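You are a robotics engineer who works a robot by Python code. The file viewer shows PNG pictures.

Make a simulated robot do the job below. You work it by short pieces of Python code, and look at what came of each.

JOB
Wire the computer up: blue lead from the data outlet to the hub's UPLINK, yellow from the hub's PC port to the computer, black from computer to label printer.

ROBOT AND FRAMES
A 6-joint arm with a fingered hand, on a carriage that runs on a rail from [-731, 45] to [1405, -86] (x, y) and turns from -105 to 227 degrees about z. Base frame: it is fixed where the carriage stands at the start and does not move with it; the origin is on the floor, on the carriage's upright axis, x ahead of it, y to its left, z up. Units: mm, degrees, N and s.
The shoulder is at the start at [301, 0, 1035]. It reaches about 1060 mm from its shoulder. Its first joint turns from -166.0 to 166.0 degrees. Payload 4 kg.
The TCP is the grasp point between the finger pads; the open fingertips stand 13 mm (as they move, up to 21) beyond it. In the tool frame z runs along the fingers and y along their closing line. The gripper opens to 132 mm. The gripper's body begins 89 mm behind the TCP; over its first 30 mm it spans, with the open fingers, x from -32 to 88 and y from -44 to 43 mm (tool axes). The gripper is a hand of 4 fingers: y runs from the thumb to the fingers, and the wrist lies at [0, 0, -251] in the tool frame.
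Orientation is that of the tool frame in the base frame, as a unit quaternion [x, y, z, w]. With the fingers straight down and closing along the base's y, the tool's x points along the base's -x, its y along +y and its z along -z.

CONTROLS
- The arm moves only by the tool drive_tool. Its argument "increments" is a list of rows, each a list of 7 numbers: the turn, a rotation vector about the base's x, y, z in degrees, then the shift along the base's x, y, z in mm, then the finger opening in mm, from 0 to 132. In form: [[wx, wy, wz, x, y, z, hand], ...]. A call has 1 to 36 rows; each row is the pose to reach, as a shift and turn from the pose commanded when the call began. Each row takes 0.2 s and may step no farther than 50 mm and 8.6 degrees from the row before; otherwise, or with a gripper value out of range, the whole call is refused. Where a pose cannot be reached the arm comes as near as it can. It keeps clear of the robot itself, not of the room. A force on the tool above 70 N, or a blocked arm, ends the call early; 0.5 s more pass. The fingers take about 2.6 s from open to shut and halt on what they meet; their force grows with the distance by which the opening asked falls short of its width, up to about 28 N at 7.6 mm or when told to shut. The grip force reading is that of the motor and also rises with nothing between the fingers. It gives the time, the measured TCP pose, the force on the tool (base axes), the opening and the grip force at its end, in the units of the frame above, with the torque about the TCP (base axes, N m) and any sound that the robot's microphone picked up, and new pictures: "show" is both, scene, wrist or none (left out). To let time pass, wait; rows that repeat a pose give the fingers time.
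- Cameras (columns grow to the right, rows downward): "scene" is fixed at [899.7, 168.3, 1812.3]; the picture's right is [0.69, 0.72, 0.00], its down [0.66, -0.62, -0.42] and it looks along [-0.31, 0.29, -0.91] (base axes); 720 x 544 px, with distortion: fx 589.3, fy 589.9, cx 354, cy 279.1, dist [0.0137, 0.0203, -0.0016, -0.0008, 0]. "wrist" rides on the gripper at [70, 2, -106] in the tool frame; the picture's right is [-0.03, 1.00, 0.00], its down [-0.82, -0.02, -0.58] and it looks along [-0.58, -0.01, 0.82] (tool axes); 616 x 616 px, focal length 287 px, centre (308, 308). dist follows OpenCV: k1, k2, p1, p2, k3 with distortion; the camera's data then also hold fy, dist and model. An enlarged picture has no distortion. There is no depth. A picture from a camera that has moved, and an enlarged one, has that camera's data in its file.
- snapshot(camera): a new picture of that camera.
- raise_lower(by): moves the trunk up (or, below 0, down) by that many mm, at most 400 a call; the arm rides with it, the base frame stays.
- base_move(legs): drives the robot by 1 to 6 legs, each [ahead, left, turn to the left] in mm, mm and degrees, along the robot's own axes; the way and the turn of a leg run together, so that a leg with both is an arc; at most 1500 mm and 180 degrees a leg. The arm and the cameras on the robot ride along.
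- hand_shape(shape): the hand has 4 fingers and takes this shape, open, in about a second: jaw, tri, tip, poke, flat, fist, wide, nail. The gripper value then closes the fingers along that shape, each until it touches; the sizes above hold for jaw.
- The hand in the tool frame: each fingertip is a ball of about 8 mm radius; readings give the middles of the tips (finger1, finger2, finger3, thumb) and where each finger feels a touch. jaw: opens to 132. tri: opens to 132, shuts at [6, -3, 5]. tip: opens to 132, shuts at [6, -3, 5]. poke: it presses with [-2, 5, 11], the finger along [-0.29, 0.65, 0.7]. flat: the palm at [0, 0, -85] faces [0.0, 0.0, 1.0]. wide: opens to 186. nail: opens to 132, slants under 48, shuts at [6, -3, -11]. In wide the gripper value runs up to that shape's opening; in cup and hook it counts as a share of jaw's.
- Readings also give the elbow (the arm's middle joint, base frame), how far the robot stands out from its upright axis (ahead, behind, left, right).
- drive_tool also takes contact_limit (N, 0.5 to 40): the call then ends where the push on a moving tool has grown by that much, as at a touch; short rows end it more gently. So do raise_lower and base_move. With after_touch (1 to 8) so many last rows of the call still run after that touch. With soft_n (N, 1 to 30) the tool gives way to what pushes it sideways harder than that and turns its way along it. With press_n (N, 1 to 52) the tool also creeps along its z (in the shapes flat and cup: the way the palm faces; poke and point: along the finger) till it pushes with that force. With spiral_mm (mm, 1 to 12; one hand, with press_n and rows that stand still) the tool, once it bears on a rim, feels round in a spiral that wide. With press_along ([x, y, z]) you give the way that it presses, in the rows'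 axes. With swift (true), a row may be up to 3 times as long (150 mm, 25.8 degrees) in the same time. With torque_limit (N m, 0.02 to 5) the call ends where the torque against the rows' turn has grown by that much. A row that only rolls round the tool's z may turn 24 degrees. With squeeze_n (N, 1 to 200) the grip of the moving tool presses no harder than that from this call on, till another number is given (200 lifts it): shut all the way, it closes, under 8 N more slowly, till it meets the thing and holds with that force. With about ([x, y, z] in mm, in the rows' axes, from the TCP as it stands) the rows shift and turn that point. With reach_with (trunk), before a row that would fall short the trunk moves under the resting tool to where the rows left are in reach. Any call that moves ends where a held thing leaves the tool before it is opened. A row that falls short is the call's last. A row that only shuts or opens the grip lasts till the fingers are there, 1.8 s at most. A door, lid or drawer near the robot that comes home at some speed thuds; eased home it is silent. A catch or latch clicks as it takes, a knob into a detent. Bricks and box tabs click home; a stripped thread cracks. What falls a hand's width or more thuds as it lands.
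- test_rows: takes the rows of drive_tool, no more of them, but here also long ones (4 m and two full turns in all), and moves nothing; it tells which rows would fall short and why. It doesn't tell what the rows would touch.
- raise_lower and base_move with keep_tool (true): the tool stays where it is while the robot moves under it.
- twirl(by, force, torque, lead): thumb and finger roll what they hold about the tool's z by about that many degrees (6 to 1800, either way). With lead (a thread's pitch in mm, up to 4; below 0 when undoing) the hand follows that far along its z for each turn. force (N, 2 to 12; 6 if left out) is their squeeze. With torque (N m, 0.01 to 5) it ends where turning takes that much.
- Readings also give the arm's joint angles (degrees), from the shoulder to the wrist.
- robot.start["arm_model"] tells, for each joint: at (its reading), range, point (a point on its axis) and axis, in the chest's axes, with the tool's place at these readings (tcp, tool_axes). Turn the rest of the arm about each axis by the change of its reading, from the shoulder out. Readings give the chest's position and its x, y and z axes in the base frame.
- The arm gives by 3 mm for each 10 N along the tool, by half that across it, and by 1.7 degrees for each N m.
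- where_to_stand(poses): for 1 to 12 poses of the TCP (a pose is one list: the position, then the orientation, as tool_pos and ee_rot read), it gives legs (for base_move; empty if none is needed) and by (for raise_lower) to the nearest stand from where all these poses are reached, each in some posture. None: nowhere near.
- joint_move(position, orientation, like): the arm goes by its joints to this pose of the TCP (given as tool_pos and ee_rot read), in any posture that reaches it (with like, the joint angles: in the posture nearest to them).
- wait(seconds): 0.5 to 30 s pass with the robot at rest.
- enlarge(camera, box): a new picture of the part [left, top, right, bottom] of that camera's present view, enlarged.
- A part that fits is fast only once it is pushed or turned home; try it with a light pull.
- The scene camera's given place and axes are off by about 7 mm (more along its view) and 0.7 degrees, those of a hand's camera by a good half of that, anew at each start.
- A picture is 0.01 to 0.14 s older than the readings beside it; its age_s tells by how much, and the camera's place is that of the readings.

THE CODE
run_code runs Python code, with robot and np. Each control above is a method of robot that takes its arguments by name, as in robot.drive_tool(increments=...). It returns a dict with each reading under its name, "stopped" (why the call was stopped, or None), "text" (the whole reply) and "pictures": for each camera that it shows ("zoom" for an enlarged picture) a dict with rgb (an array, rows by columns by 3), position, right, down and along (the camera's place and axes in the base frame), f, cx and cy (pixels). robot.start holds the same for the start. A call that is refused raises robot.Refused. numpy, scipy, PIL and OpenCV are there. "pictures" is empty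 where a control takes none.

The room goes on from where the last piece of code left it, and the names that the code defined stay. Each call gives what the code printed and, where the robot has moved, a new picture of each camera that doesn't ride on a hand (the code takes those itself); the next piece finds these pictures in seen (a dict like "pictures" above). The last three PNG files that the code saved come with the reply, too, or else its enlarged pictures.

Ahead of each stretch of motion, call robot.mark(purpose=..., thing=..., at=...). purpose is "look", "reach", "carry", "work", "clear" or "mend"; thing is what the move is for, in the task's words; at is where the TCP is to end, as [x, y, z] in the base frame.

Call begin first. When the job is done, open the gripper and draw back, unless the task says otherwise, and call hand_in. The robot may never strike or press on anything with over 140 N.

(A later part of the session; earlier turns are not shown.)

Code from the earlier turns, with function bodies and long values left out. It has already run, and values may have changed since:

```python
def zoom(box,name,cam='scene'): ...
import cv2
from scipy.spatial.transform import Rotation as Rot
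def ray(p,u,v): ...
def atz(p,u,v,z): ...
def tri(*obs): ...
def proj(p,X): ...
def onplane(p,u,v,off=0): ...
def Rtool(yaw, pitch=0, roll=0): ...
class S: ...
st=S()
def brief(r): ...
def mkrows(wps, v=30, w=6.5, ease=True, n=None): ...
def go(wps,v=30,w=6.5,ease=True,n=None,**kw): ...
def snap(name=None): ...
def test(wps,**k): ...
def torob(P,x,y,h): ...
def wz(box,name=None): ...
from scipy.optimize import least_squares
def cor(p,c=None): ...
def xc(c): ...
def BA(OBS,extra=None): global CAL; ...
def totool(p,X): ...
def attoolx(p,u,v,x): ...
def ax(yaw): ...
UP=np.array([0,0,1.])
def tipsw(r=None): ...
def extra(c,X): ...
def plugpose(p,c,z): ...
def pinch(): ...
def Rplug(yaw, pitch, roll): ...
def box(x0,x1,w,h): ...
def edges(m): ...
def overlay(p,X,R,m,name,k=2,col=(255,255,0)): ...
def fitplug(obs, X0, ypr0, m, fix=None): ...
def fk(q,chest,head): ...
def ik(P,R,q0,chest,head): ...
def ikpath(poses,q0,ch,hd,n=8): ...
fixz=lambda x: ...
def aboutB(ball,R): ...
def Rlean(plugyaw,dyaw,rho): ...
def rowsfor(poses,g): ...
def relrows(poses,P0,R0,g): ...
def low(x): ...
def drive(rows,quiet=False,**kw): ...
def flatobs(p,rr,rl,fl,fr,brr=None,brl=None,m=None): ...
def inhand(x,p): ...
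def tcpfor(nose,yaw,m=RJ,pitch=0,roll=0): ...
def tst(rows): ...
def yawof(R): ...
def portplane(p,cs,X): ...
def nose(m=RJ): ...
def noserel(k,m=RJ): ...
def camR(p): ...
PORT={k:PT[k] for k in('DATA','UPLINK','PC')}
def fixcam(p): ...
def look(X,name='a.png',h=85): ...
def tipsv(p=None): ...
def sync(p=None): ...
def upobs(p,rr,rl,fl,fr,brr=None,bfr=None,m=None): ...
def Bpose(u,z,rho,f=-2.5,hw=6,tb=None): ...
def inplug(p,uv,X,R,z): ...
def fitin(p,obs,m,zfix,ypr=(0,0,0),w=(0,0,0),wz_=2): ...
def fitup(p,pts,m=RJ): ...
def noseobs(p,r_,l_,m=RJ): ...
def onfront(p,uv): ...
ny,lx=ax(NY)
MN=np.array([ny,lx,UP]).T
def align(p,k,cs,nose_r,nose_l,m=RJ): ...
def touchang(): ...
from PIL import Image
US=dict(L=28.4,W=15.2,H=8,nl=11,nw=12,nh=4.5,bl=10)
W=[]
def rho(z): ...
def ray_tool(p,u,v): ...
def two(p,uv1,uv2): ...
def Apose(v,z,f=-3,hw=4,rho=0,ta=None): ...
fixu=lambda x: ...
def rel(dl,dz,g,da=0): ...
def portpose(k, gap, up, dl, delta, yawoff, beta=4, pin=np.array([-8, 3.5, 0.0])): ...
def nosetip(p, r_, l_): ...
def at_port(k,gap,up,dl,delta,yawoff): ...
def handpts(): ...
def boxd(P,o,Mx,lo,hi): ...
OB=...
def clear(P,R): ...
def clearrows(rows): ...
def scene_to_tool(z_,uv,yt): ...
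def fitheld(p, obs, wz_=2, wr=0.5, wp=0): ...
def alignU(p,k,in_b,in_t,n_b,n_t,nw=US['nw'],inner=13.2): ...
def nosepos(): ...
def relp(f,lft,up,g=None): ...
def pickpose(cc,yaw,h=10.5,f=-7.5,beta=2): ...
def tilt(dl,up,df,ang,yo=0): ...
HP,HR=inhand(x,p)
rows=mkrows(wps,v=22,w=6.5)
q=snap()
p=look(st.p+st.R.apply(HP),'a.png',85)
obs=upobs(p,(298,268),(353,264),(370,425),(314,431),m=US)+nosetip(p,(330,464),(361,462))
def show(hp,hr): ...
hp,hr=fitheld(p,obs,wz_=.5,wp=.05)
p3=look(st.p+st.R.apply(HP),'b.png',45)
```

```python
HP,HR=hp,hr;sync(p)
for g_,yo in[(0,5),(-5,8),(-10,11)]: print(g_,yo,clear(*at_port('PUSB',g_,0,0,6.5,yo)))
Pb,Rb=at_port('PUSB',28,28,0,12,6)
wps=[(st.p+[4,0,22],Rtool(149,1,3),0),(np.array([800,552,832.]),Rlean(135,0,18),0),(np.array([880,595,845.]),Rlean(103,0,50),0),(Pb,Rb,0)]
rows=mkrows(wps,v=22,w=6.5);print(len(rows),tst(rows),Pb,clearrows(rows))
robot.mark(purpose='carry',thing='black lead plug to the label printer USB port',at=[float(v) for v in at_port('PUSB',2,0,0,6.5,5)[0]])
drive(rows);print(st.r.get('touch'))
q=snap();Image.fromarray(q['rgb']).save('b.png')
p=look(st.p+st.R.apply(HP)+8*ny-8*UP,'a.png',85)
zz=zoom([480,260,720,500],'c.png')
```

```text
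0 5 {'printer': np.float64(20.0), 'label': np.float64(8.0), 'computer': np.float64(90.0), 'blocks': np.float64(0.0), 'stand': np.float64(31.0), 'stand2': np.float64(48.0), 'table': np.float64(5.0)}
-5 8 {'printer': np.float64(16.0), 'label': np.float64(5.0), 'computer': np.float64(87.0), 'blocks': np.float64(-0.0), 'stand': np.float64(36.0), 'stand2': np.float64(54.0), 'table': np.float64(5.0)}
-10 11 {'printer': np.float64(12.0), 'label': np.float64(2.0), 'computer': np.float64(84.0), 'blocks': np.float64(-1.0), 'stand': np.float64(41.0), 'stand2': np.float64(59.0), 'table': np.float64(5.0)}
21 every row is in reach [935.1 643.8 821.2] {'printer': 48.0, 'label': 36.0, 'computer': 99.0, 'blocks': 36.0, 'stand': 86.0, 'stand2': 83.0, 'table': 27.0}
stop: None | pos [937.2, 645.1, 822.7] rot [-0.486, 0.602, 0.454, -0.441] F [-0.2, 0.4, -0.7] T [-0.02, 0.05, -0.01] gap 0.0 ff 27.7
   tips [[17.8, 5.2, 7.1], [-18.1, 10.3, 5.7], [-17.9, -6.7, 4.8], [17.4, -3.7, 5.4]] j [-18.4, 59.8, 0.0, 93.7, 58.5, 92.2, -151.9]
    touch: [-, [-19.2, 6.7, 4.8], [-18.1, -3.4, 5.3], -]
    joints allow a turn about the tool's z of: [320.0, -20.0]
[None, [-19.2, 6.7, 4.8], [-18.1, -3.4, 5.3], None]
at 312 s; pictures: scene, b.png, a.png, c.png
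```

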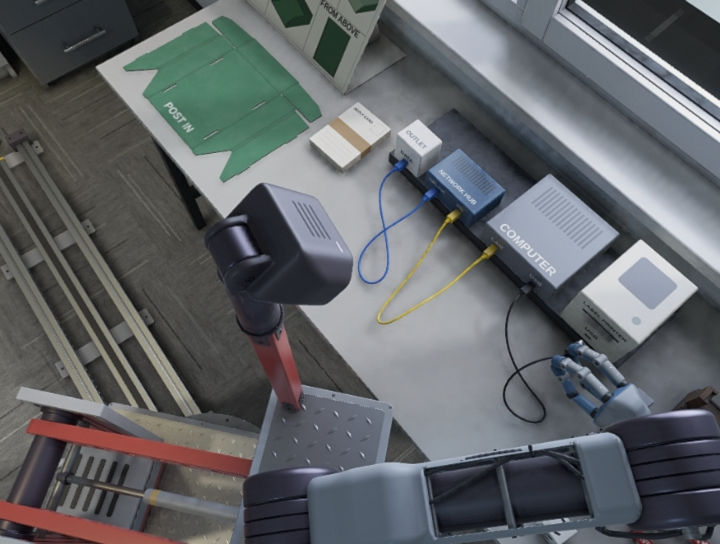

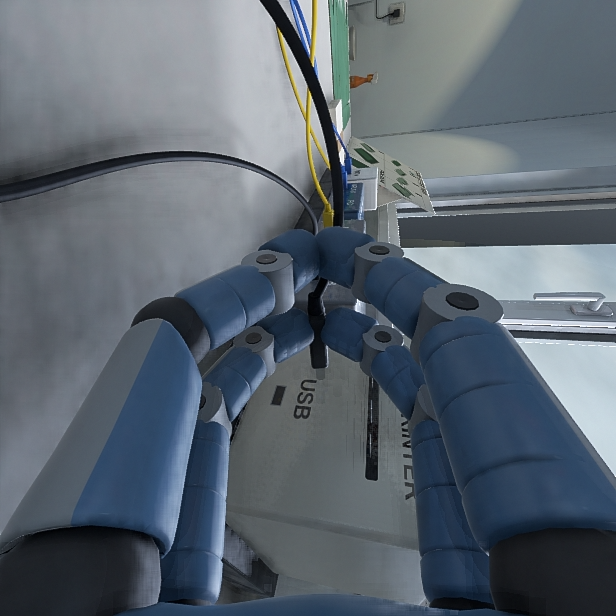

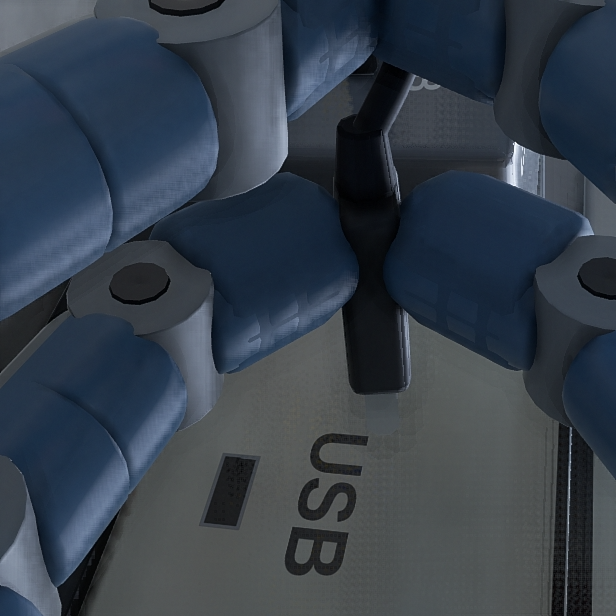

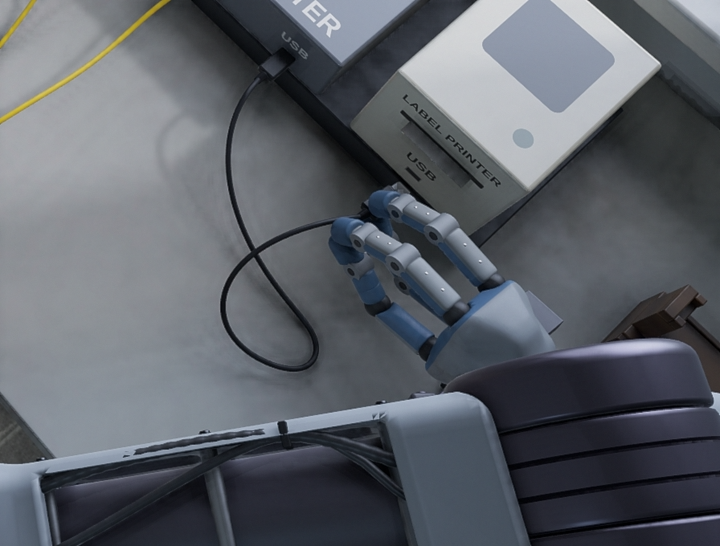

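```python
p=look(st.p+st.R.apply(HP)+6*ny-9*UP,'a.png',62)
def bright(p,name='a.png',g=0.55,k=2): Image.fromarray(cv2.resize(p['rgb'],None,fx=k,fy=k,interpolation=cv2.INTER_CUBIC)).point(lambda v:min(255,int(300*(v/255)**g))).save(name)
bright(p)
X=p['tp']+p['tR'].apply(HP);Rp=p['tR']*HR
for _,P,uv in upobs(p,1,2,3,4,m=US)+nosetip(p,5,6): print(uv,proj(cor(p),X+Rp.apply(P))*2)
```

```text
1 [734.3 437.6]
2 [891.5 424.9]
3 [928.3 869.9]
4 [787.2 880.2]
5 [825.1 974.7]
6 [911.4 968.6]
at 312 s; pictures: a.png
```

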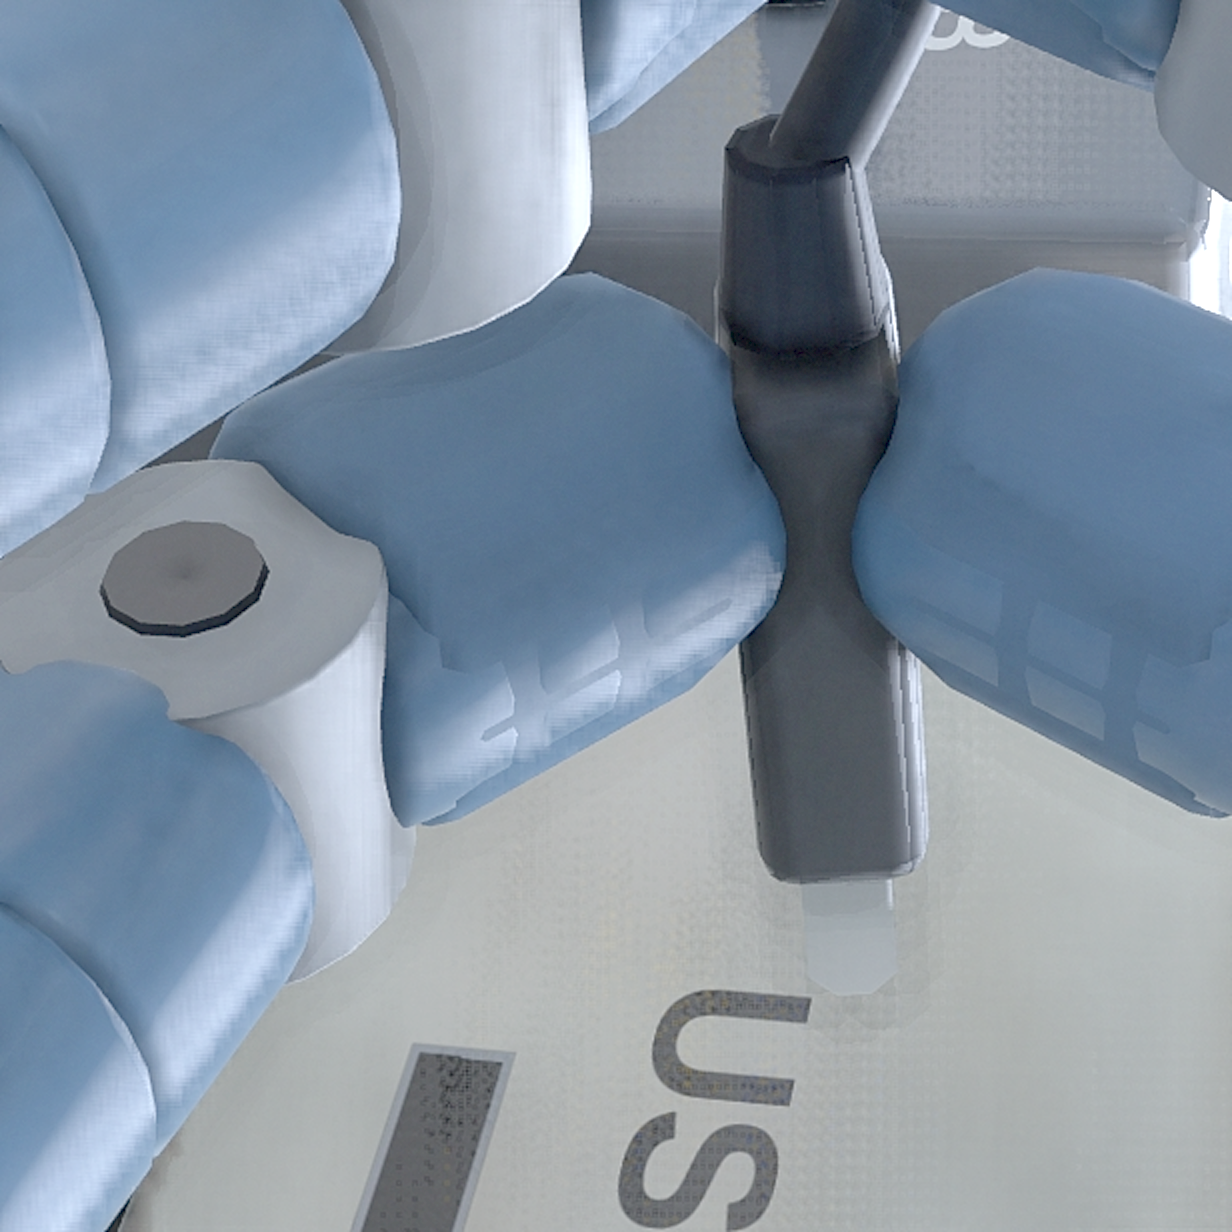

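```python
h2=lambda *u:tuple(v/2 for v in u)
obs=upobs(p,h2(742,440),h2(893,430),h2(919,872),h2(770,879),m=US)+nosetip(p,h2(808,976),h2(896,974))
hp,hr=fitheld(p,obs,wz_=1,wp=.2);show(hp,hr);HP,HR=hp,hr
pp=look(PORT['PUSB'],'b.png',26);st.v=p
sync(p)
P1,R1=at_port('PUSB',12,8,1,10,5)
P2,R2=at_port('PUSB',3,-0.6,1.2,8.5,5)
print(clear(P2,R2))
rows=mkrows([(P1,R1,0),(P2,R2,0)],v=9,w=4);print(len(rows),tst(rows),clearrows(rows))
drive(rows);print(st.r.get('touch'))
p=look(PORT['PUSB']-4*ny,'a.png',26);bright(p,k=1,g=.7)
```

```text
shift [-0.2 -0.2  0.1  0.1 -1.7 -0.2] cost 1.1
[-27.5   2.2   9.6] [-2.9 -2.6  0.4] pinch [-9.3  4.8 -0.1]
{'printer': np.float64(24.0), 'label': np.float64(12.0), 'computer': np.float64(90.0), 'blocks': np.float64(3.0), 'stand': np.float64(38.0), 'stand2': np.float64(51.0), 'table': np.float64(6.0)}
6 every row is in reach {'printer': 24.0, 'label': 12.0, 'computer': 90.0, 'blocks': 3.0, 'stand': 38.0, 'stand2': 51.0, 'table': 6.0}
stop: None | pos [936.2, 668.9, 789.3] rot [-0.488, 0.579, 0.475, -0.449] F [0.7, -0.2, -0.3] T [-0.04, 0.01, 0.01] gap 0.0 ff 28.2
   tips [[17.8, 5.2, 7.1], [-18.1, 10.3, 5.7], [-17.9, -6.7, 4.8], [17.4, -3.7, 5.4]] j [-19.6, 66.8, 0.0, 86.3, 60.5, 94.9, -153.2]
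    touch: [-, [-19.2, 5.8, 5.4], [-18.8, -2.4, 5.0], -]
    joints allow a turn about the tool's z of: [320.0, -10.0]
[None, [-19.2, 5.8, 5.4], [-18.8, -2.4, 5.0], None]
at 314 s; pictures: scene, b.png, a.png
```

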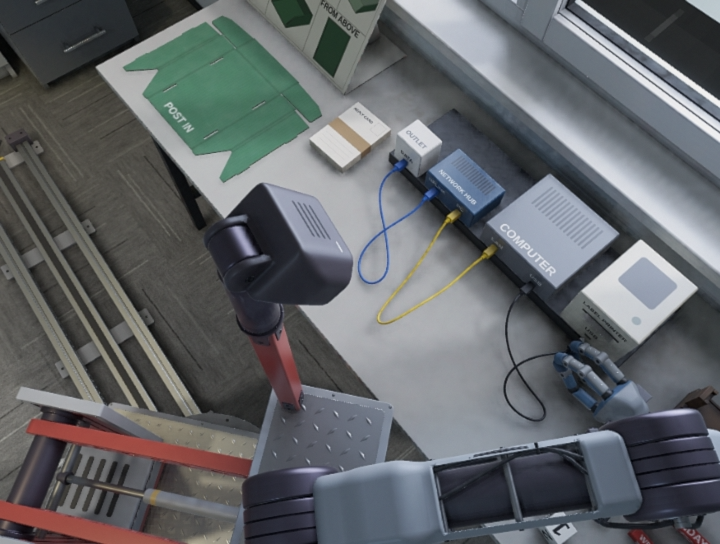

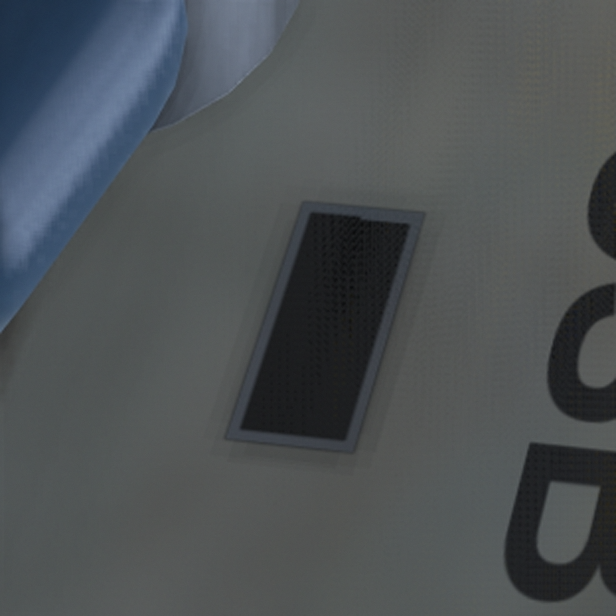

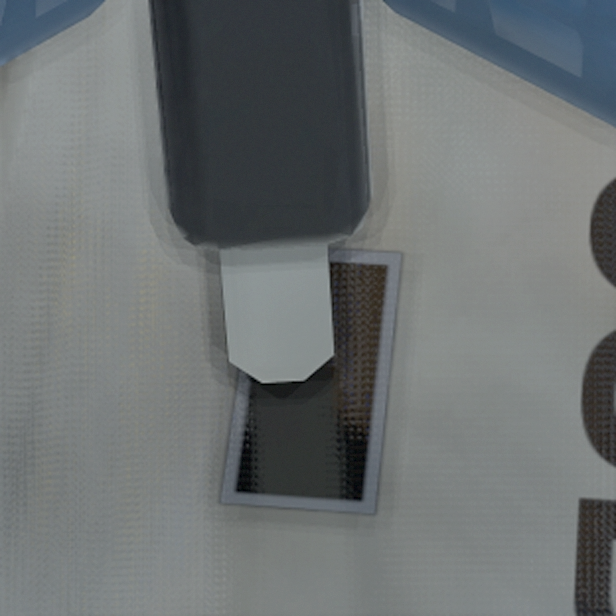

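```python
d=alignU(p,'PUSB',(236,491),(363,499),(230,360),(333,354))
Pc=portplane(pp,[(303,201),(426,212),(355,452),(224,438)],PORT['PUSB']);print((Pc.mean(0)-PORT['PUSB'])@MN)
def fitport(views,hw_=7.15,hh=3.22):
    def f(x):
        res=[]
        for p_,cs in views:
            for (sl,su),uv in cs: res+=list((proj(cor(p_),PORT['PUSB']+MN@x+sl*hw_*lx+su*hh*UP)-uv)/(p_['f']/140))
        return res
    o=least_squares(f,np.zeros(3));return o.x,o.cost
v1=(pp,[((1,-1),(303,201)),((1,1),(426,212)),((-1,1),(355,452)),((-1,-1),(224,438))])
v2=(p,[((1,1),(403,252)),((-1,1),(376,515)),((-1,-1),(219,503))])
print(fitport([v1]),fitport([v2]),fitport([v1,v2]))
print(st.p,p['tp'],(nosepos()-PORT['PUSB'])@MN)
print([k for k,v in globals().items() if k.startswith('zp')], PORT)
```

```text
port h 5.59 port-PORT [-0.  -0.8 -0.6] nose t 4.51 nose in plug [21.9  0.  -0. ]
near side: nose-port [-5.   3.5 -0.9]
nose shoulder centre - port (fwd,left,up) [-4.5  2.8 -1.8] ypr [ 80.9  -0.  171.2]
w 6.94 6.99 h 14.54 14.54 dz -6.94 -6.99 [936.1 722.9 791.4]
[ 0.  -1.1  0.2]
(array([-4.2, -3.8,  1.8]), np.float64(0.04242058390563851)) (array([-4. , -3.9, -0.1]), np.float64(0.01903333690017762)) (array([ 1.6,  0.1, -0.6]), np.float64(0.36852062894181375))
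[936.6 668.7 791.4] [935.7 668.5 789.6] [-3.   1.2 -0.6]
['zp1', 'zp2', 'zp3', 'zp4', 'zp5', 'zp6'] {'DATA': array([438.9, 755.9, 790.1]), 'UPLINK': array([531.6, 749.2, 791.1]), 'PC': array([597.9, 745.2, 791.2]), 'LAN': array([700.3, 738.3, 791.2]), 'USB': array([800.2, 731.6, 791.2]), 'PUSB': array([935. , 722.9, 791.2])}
at 314 s; pictures: none, as the robot has not moved
```

```python
robot.mark(purpose='work',thing='black lead plug into the label printer USB port',at=[float(v) for v in st.p+15*ny-1.3*lx+1.6*UP])
rows=[relp(0.8,-0.8,1.0),relp(2,-1.3,1.6),relp(3.3,-1.3,1.6),relp(4.5,-1.3,1.6),relp(5.7,-1.3,1.6),relp(6.9,-1.3,1.6)]
drive(rows,contact_limit=4);print(st.r.get('touch'))
p=look(PORT['PUSB']-2*ny,'a.png',26);bright(p,k=1,g=.7)
print((nosepos()-PORT['PUSB'])@MN)
```

```text
stop: None | pos [936.1, 675.1, 791.9] rot [-0.488, 0.579, 0.475, -0.448] F [-0.1, -1.3, -0.5] T [-0.02, 0.03, 0.03] gap 0.0 ff 28.0
   tips [[17.8, 5.2, 7.1], [-18.1, 10.3, 5.7], [-17.9, -6.7, 4.8], [17.4, -3.7, 5.4]] j [-19.9, 67.0, 0.0, 84.9, 60.8, 95.4, -152.2]
    touch: [-, [-18.3, 5.9, 5.0], [-17.8, -3.0, 5.6], -]
    joints allow a turn about the tool's z of: [320.0, -20.0]
[None, [-18.3, 5.9, 5.0], [-17.8, -3.0, 5.6], None]
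[ 3.9 -0.1  1. ]
at 316 s; pictures: scene, a.png
```

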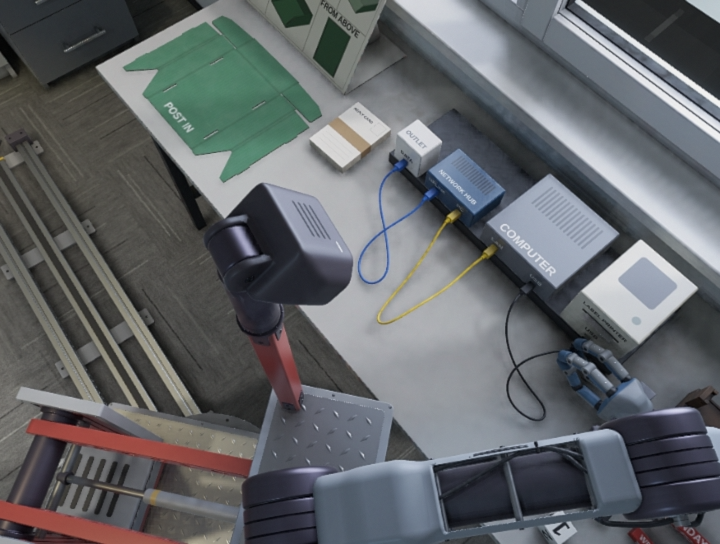

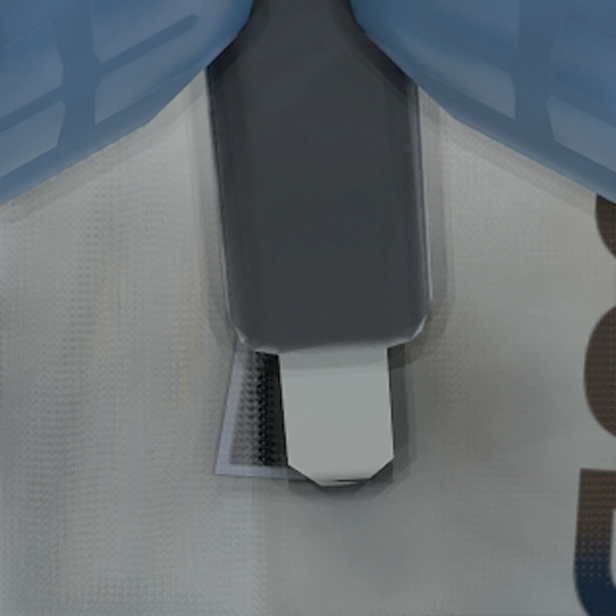

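```python
rows=[relp(-1,0.6,-0.5),relp(-1,1.5,-1.1),relp(0,1.5,-1.1),relp(1.2,1.5,-1.1),relp(2.4,1.5,-1.1),relp(3.5,1.5,-1.1)]
drive(rows,contact_limit=8);print(st.r.get('touch'))
p=look(PORT['PUSB']-0*ny,'a.png',26);bright(p,k=1,g=.7)
print((nosepos()-PORT['PUSB'])@MN)
```

```text
stop: None | pos [935.9, 675.8, 790.3] rot [-0.488, 0.578, 0.476, -0.449] F [1.2, -5.0, 0.7] T [0.04, 0.02, 0.04] gap 0.0 ff 27.8
   tips [[17.8, 5.2, 7.1], [-18.1, 10.3, 5.7], [-17.9, -6.7, 4.8], [17.4, -3.7, 5.4]] j [-20.1, 67.3, 0.0, 84.7, 60.9, 95.4, -152.2]
    touch: [-, [-19.0, 5.9, 5.0], [-18.1, -3.2, 5.4], -]
    joints allow a turn about the tool's z of: [320.0, -20.0]
[None, [-19.0, 5.9, 5.0], [-18.1, -3.2, 5.4], None]
[ 7.4  1.4 -0.1]
at 317 s; pictures: scene, a.png
```

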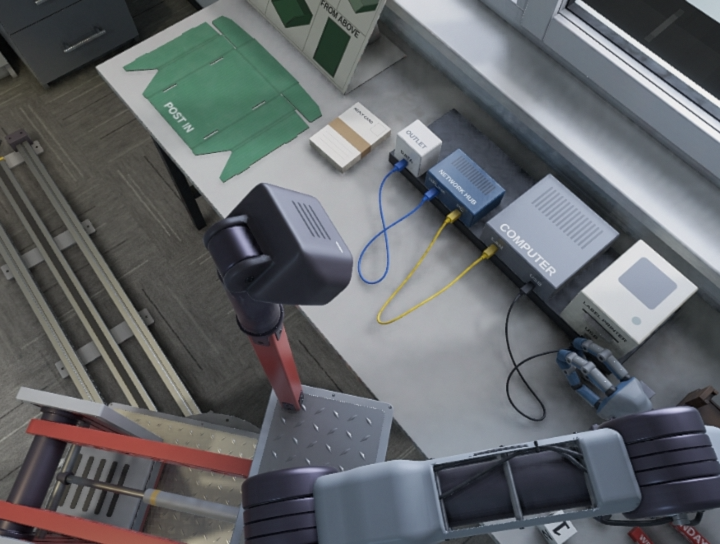

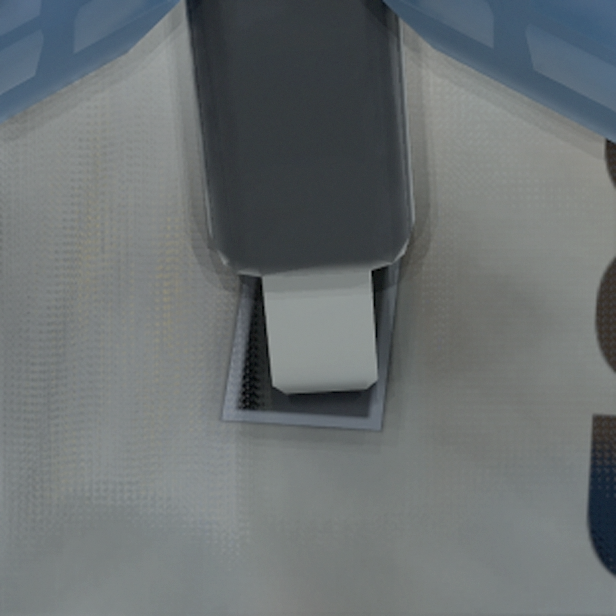

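```python
N0_=nosepos();e=(st.R*HR).as_euler('ZYX',degrees=True);print(e)
poses=[tcpfor(N0_+s_*ny+l_*lx,yw_,US,roll=r_) for s_,l_,yw_,r_ in[(0,-0.7,81.2,172),(0.8,-0.8,81.2,172.5),(2,-0.8,81.2,172.8),(3.2,-0.8,81.2,172.8),(4.4,-0.8,81.2,172.8)]]
print(clear(*poses[-1]))
r=drive(rowsfor(poses,0),contact_limit=9);print(st.r.get('touch'))
p=look(PORT['PUSB']-0*ny,'a.png',26);bright(p,k=1,g=.7)
print((nosepos()-PORT['PUSB'])@MN)
q=snap();Image.fromarray(q['rgb']).save('b.png');st.v=p
```

```text
[ 81.2   0.  171.5]
{'printer': np.float64(9.0), 'label': np.float64(-3.0), 'computer': np.float64(86.0), 'blocks': np.float64(4.0), 'stand': np.float64(24.0), 'stand2': np.float64(37.0), 'table': np.float64(5.0)}
stop: stopped in row 5: the force on the tool changed by as much as was asked; the commanded pose now lies on the row's line, as far along as the tool got | pos [936.4, 676.2, 790.1] rot [-0.485, 0.57, 0.481, -0.456] F [0.7, -4.7, 0.6] T [0.06, 0.01, 0.02] gap 0.0 ff 27.9
   tips [[17.8, 5.2, 7.1], [-18.1, 10.3, 5.7], [-17.9, -6.7, 4.8], [17.4, -3.7, 5.4]] j [-20.0, 68.2, 0.0, 83.8, 61.2, 96.8, -152.5]
    touch: [-, [-18.8, 7.0, 5.6], [-17.4, -3.0, 4.7], -]
    joints allow a turn about the tool's z of: [320.0, -20.0]
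    stopped in row 5: the force on the tool changed by as much as was asked; the commanded pose now lies on the row's line, as far along as the tool got
[None, [-18.8, 7.0, 5.6], [-17.4, -3.0, 4.7], None]
[ 4.5  2.  -1.5]
at 319 s; pictures: scene, a.png, b.png
```

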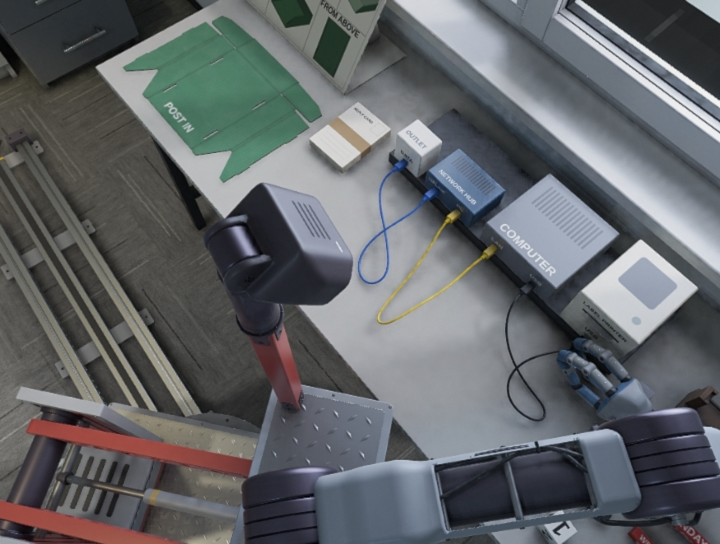

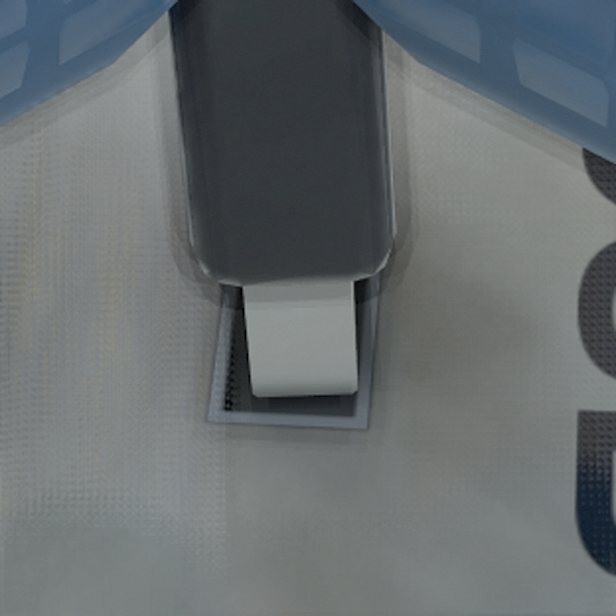

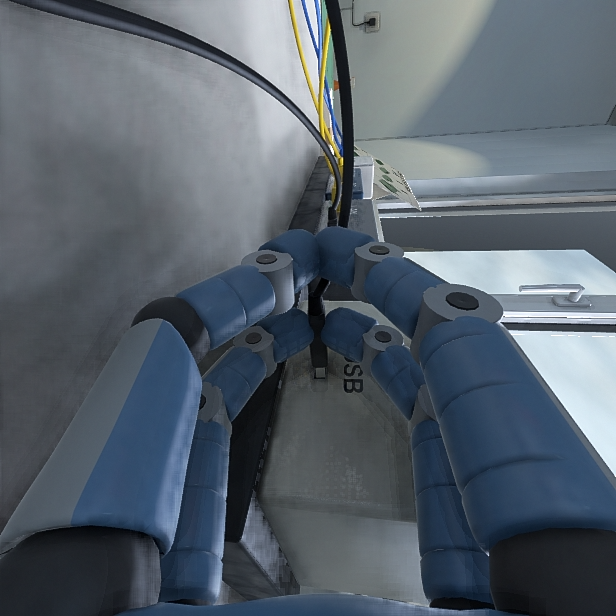

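```python
w=[w_ for w_ in W if abs(w_['tp'][1]-645.1)<0.2 and abs(w_['tp'][0]-937.2)<0.2][0]
im=cv2.resize(w['rgb'][330:530,300:440],None,fx=5,fy=5,interpolation=cv2.INTER_CUBIC)
def drawbox(im,p_,lo,hi,off,k):
    import itertools
    C=[np.array(x) for x in itertools.product(*zip(lo,hi))]
    for A_,B_ in itertools.combinations(C,2):
        if (A_!=B_).sum()==1:
            u=(proj(cor(p_),PORT['PUSB']+MN@A_)-off+.5)*k;v=(proj(cor(p_),PORT['PUSB']+MN@B_)-off+.5)*k
            cv2.line(im,tuple(int(x) for x in u),tuple(int(x) for x in v),(255,255,0),1)
im=np.clip(im*1.8,0,255).astype(np.uint8);Image.fromarray(im).save('b.png')
drawbox(im,w,[-12,-48,49],[0,22,50],np.array([300,330]),5);Image.fromarray(im).save('a.png')
zl=zoom([570,295,640,365],'c.png')
print(st.p+st.R.apply([0,0,-251]))
```

```text
[1184.1  649.6  820.4]
at 319 s; pictures: b.png, a.png, c.png
```

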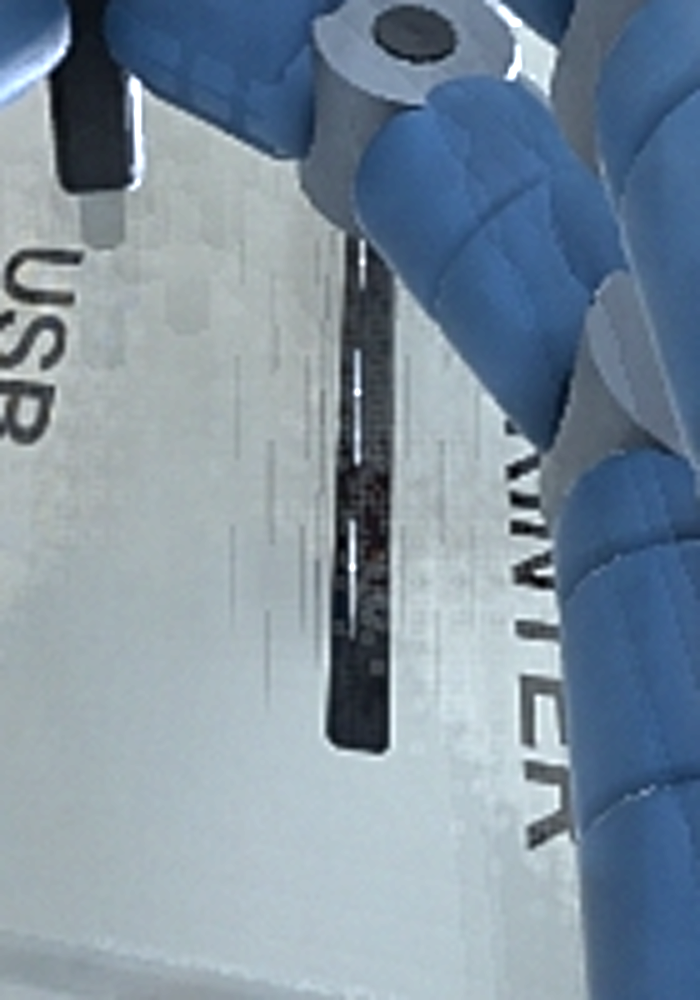

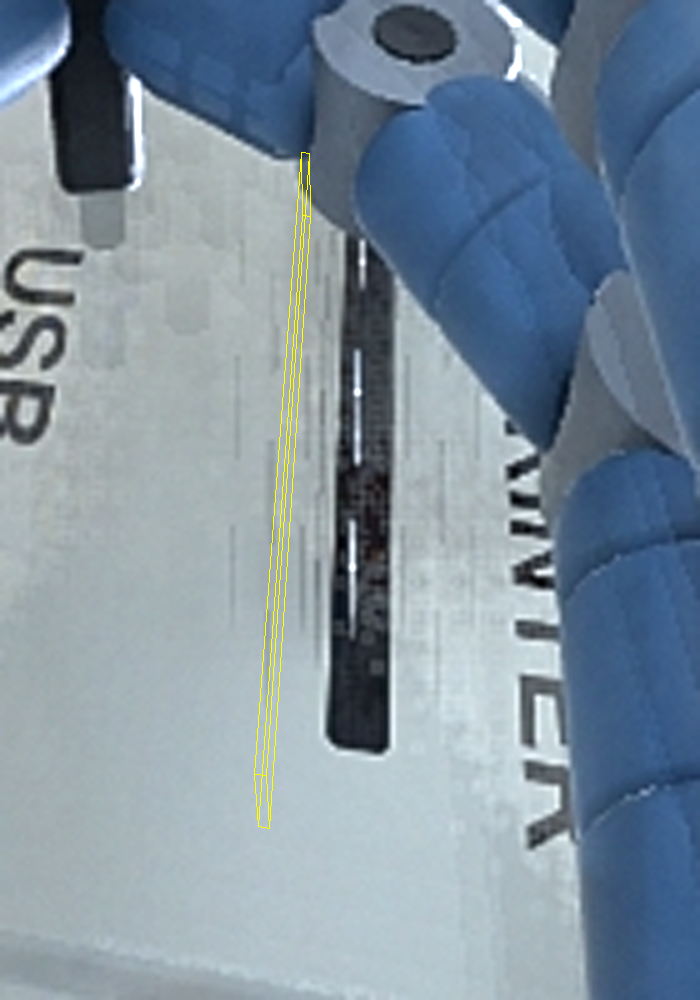

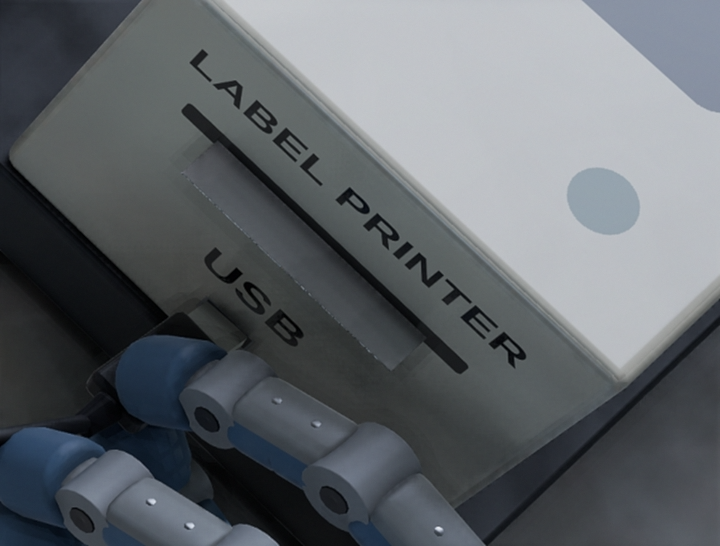

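```python
def onface(p_,uv,off=0):
    o,dv=ray(cor(p_),*uv);X=PORT['PUSB']+off*ny;return (o+dv*((X-o)@ny)/(dv@ny)-PORT['PUSB'])@MN
print('wrist: slot east end',onface(w,(300+358/5,330+750/5)),'label end',onface(w,(300+352/5,330+640/5)),onface(w,(300+352/5,330+640/5),-10))
print('scene: port',onface(zl,(222,318)),'inner E',onface(zl,(425,342)),'inner W',onface(zl,(215,140)),'slot E',onface(zl,(465,370)))
zi=onface(zl,(425,342))[2]+PORT['PUSB'][2]
print('outer',[(atz(cor(zl),*uv,zi)-PORT['PUSB'])@MN for uv in[(395,370),(181,175)]])
sync(p);N0_=nosepos();print((N0_-PORT['PUSB'])@MN,(st.R*HR).as_euler('ZYX',degrees=True))
for yw_ in(81.2,84,86):
    P,R=tcpfor(N0_+8.5*ny,yw_,US,roll=173.3)
    print(yw_,'upper PIP front face centre',(P+R.apply([-29.5,39.5,-46])-PORT['PUSB'])@MN,'palm corner',(P+R.apply([-35,30,-94])-PORT['PUSB'])@MN)
```

```text
wrist: slot east end [ -0.  -40.4  57.9] label end [  0.  -30.4  57. ] [-10.  -34.9  57.1]
scene: port [-0.   0.9  0.8] inner E [  0.  -31.2  55.9] inner W [-0.  29.7 57. ] slot E [  0.  -40.9  59. ]
outer [array([-10.1, -31.3,  55.9]), array([-11.6,  28.9,  55.9])]
[ 4.8  2.7 -1.3] [ 81.3  -0.2 172.7]
81.2 upper PIP front face centre [ -7.9 -46.5  41.8] palm corner [ -5.  -95.5  37.4]
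84 upper PIP front face centre [ -5.5 -47.5  41.8] palm corner [ -0.2 -96.2  37.4]
86 upper PIP front face centre [ -3.7 -48.1  41.8] palm corner [  3.3 -96.7  37.4]
at 319 s; pictures: none, as the robot has not moved
```

```python
poses=[tcpfor(N0_+s_*ny+l_*lx,yw_,US,roll=r_) for s_,l_,yw_,r_ in[(-0.8,-0.5,82.5,173),(-0.6,-1.1,84,173.4),(0.6,-1.1,84.2,173.4),(1.9,-1.1,84.2,173.4),(3.2,-1.1,84.2,173.4),(4.5,-1.1,84.2,173.4),(5.5,-1.1,84.2,173.4)]]
r=drive(rowsfor(poses,0),contact_limit=11);print(st.r.get('touch'))
p=look(PORT['PUSB']-0*ny,'a.png',26);bright(p,k=1,g=.7)
print((nosepos()-PORT['PUSB'])@MN)
```

```text
stop: stopped in row 7: the force on the tool changed by as much as was asked; the commanded pose now lies on the row's line, as far along as the tool got | pos [939.8, 677.2, 791.0] rot [-0.496, 0.554, 0.471, -0.475] F [0.4, -3.6, 0.3] T [-0.01, 0.01, 0.01] gap 0.0 ff 28.4
   tips [[17.8, 5.2, 7.1], [-18.1, 10.3, 5.7], [-17.9, -6.7, 4.8], [17.4, -3.7, 5.4]] j [-20.4, 69.8, 0.0, 80.0, 59.3, 99.8, -150.8]
    touch: [-, [-19.2, 6.6, 4.1], [-17.5, -2.8, 6.0], -]
    joints allow a turn about the tool's z of: [320.0, -20.0]
    stopped in row 7: the force on the tool changed by as much as was asked; the commanded pose now lies on the row's line, as far along as the tool got
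[None, [-19.2, 6.6, 4.1], [-17.5, -2.8, 6.0], None]
[ 5.3  1.5 -0.8]
at 321 s; pictures: scene, a.png
```

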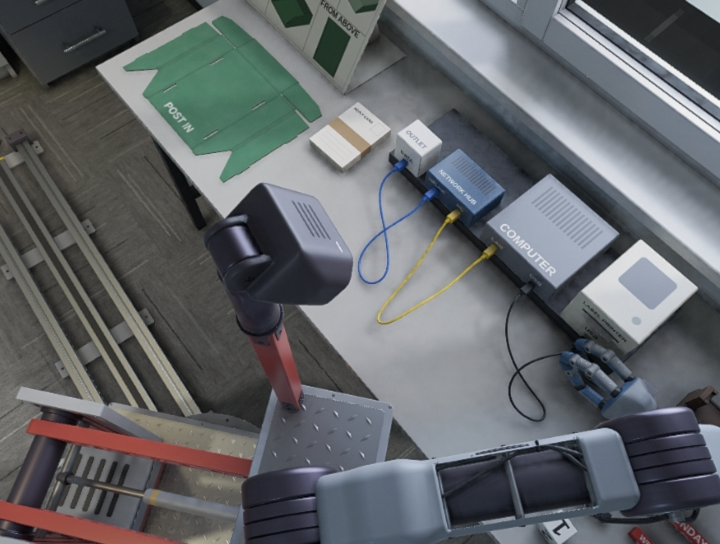

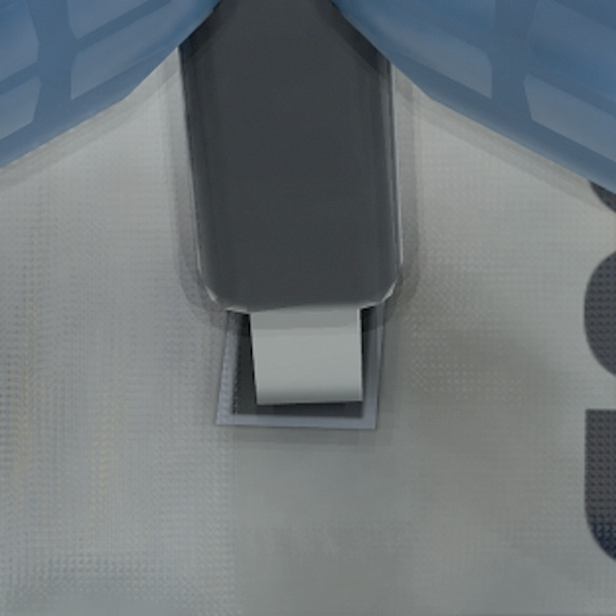

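```python
rows=[relp(s_,0,0) for s_ in(1.5,3,4.5,6,7.5,9,10.3)]
r=drive(rows,contact_limit=17);print(st.r.get('touch'))
p=look(PORT['PUSB']-0*ny,'a.png',36);bright(p,k=1,g=.7)
print((nosepos()-PORT['PUSB'])@MN)
```

```text
stop: stopped in row 6: the force on the tool changed by as much as was asked; the commanded pose now lies on the row's line, as far along as the tool got | pos [938.8, 680.2, 790.2] rot [-0.494, 0.554, 0.473, -0.474] F [1.2, 2.6, 0.7] T [0.02, 0.02, 0.01] gap 0.0 ff 27.4
   tips [[17.8, 5.2, 7.1], [-18.1, 10.3, 5.7], [-17.8, -8.2, 5.3], [17.4, -3.7, 5.4]] j [-20.5, 70.0, 0.0, 79.6, 59.8, 99.9, -150.6]
    touch: [-, [-18.7, 6.2, 5.3], [-18.0, -2.7, 4.3], -]
    joints allow a turn about the tool's z of: [320.0, -20.0]
    stopped in row 6: the force on the tool changed by as much as was asked; the commanded pose now lies on the row's line, as far along as the tool got
[None, [-18.7, 6.2, 5.3], [-18.0, -2.7, 4.3], None]
[ 8.3  2.5 -1.5]
at 323 s; pictures: scene, a.png
```

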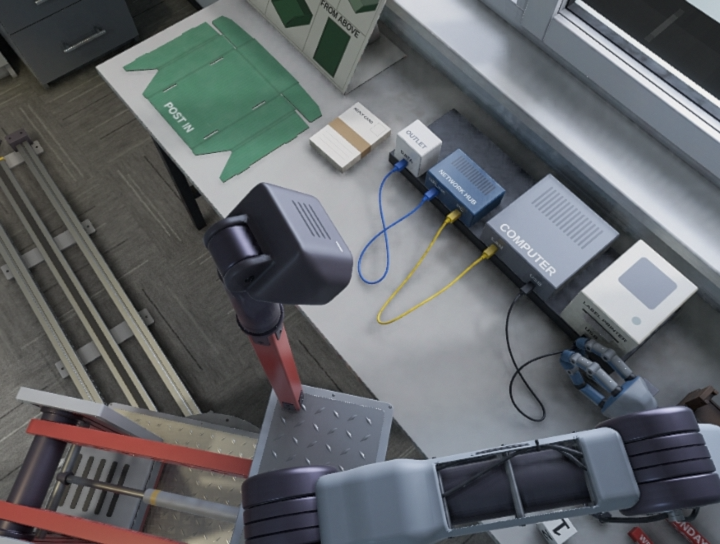

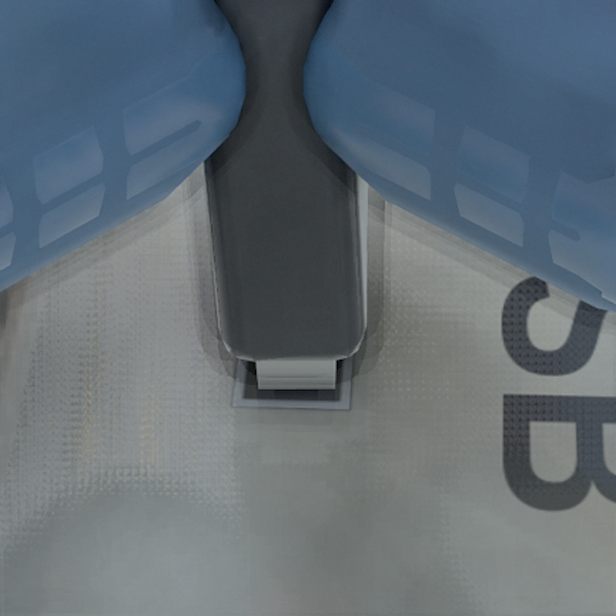

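```python
rows=[relp(s_,-0.7,0.2) for s_ in(1.5,3,4.5,6,7.3,8.5,9.5)]
r=drive(rows,contact_limit=24);print(st.r.get('touch'))
p=look(PORT['PUSB']-0*ny,'a.png',36);bright(p,k=1,g=.7)
print((nosepos()-PORT['PUSB'])@MN)
```

```text
stop: None | pos [940.9, 685.5, 791.9] rot [-0.495, 0.553, 0.474, -0.473] F [-0.4, -15.1, 0.5] T [0.04, 0.08, 0.12] gap 0.0 ff 28.1
   tips [[17.8, 5.2, 7.1], [-18.1, 10.3, 5.7], [-17.8, -8.2, 5.3], [17.4, -3.7, 5.4]] j [-20.7, 70.4, 0.0, 78.5, 60.0, 100.1, -150.1]
    touch: [-, [-18.7, 6.1, 4.8], [-18.2, -3.3, 5.4], -]
    joints allow a turn about the tool's z of: [320.0, -20.0]
    heard: snap
[None, [-18.7, 6.1, 4.8], [-18.2, -3.3, 5.4], None]
[17.8  1.8 -1.3]
at 325 s; pictures: scene, a.png
```

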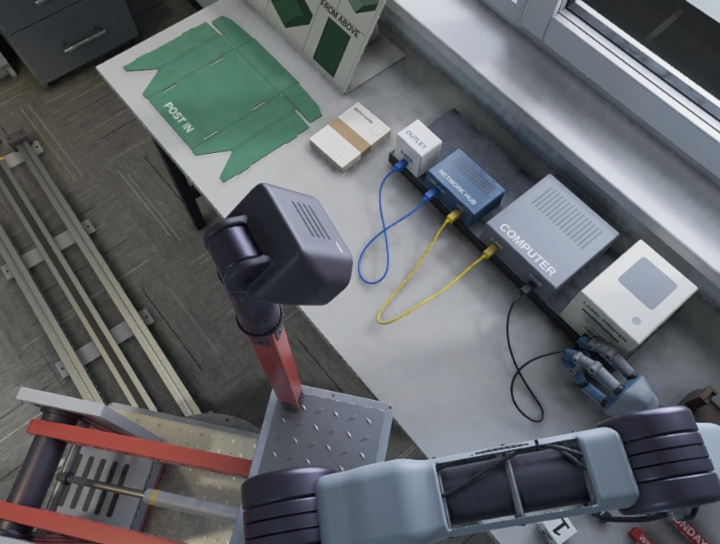

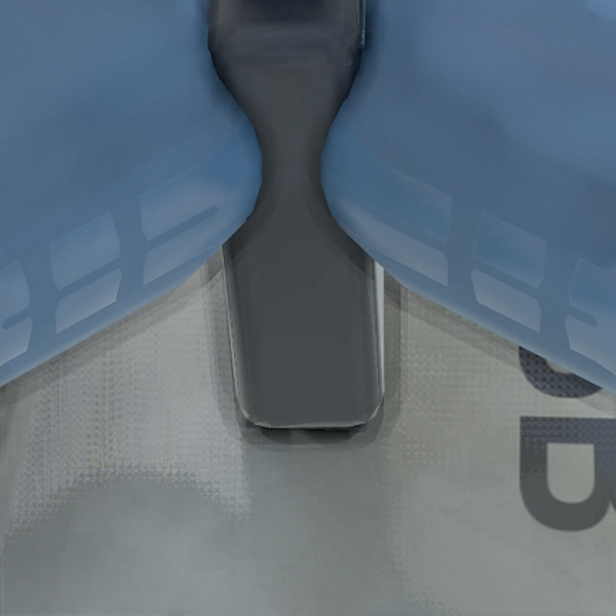

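```python
pa=p
r=drive([relp(1,0,0),relp(2,0,0),relp(2,0,0)],contact_limit=10)
p=look(PORT['PUSB']-0*ny,'a.png',36);bright(p,k=1,g=.7)
```

```text
stop: None | pos [941.1, 685.9, 791.8] rot [-0.496, 0.554, 0.473, -0.474] F [0.9, -20.6, 2.1] T [0.05, 0.05, 0.13] gap 0.0 ff 27.6
   tips [[17.8, 5.2, 7.1], [-18.1, 10.3, 5.7], [-17.8, -8.2, 5.3], [17.4, -3.7, 5.4]] j [-20.8, 70.5, 0.0, 78.3, 60.0, 100.2, -150.0]
    touch: [-, [-18.7, 5.4, 4.7], [-17.7, -3.3, 4.9], -]
    joints allow a turn about the tool's z of: [320.0, -20.0]
at 325 s; pictures: scene, a.png
```

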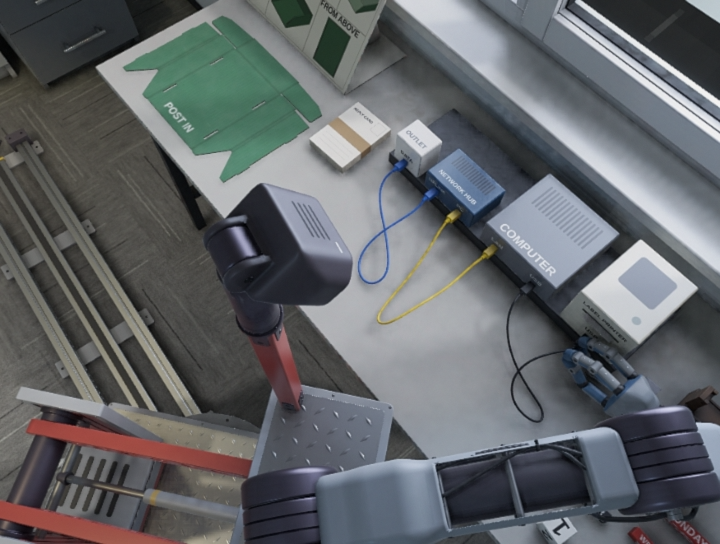

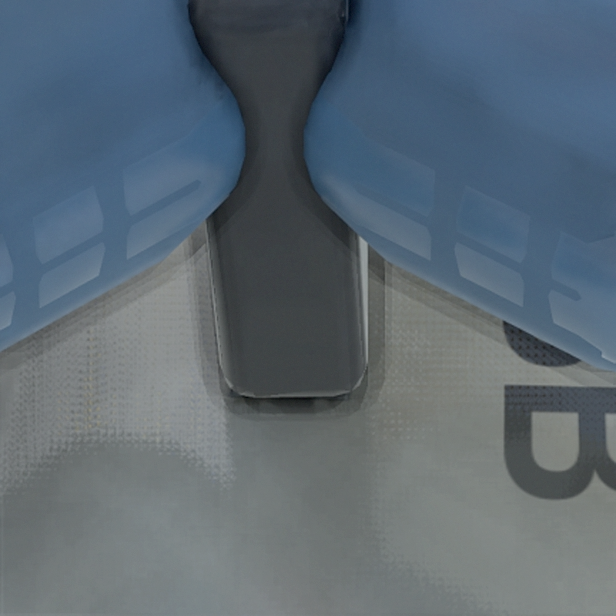

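```python
OB['label']=(PORT['PUSB'],MN,[-12,-32,54],[0,31,58])
Pc0=st.p.copy();Rc0=st.R
pin=Pc0+Rc0.apply([-18,1,5])-5.6*ny
rows=rowsfor([tilt(0,0,2.6,0)],0)+rowsfor([tilt(0,0,0.4,0)],0)+rowsfor([tilt(0,0,0,0.5,1)],9)+rowsfor([tilt(0,0,0,1.5,3),tilt(-1,0.1,0,2.5,4.5)],14)+rowsfor([tilt(-7,0.8,-1,4,6),tilt(-15,2,-3,6,6.5),tilt(-22,6,-8,8,6.5)],14)
p_save=(st.p.copy(),st.R,st.g)
st.p=p_save[0]+np.array(rows[-1][3:6]);st.R=Rot.from_rotvec(rows[-1][:3],degrees=True)*p_save[1];st.g=14
P3,R3=tilt(-36,35,-26,14,4)
PE,RE=np.array([1010,590,920.]),Rlean(88,0,50)
more=mkrows([(P3,R3,22),(PE,RE,75)],v=24,w=6.5)
poses=[(st.p+np.array(r_[3:6]),Rot.from_rotvec(r_[:3],degrees=True)*st.R,r_[6]) for r_ in more]
st.p,st.R,st.g=p_save
rows+=[rowsfor([(P,R)],g)[0] for P,R,g in poses]
t=tst(rows);print(len(rows),t,clearrows(rows[2:]))
if t.startswith('every'):
    robot.mark(purpose='clear',thing='black lead plug in the label printer',at=[float(v) for v in PE])
    drive(rows)
    q=snap();Image.fromarray(q['rgb']).save('b.png')
    zz=zoom([370,130,640,400],'a.png')
```

```text
17 every row is in reach {'printer': 5.0, 'label': 7.0, 'computer': 85.0, 'blocks': 6.0, 'stand': 16.0, 'stand2': 27.0, 'table': 5.0}
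stop: None | pos [1012.3, 589.1, 921.5] rot [-0.63, 0.654, 0.305, -0.288] F [-0.7, -0.2, -0.1] T [0.0, 0.02, -0.01] gap 66.8 ff 0.1
   tips [[17.9, 40.9, 5.3], [-18.7, 41.0, 6.3], [-17.5, -40.6, 5.4], [17.1, -42.0, 5.2]] j [-14.5, 37.0, 0.0, 99.1, 37.5, 81.7, -146.8]
    joints allow a turn about the tool's z of: [320.0, -20.0]
at 329 s; pictures: scene, b.png, a.png
```

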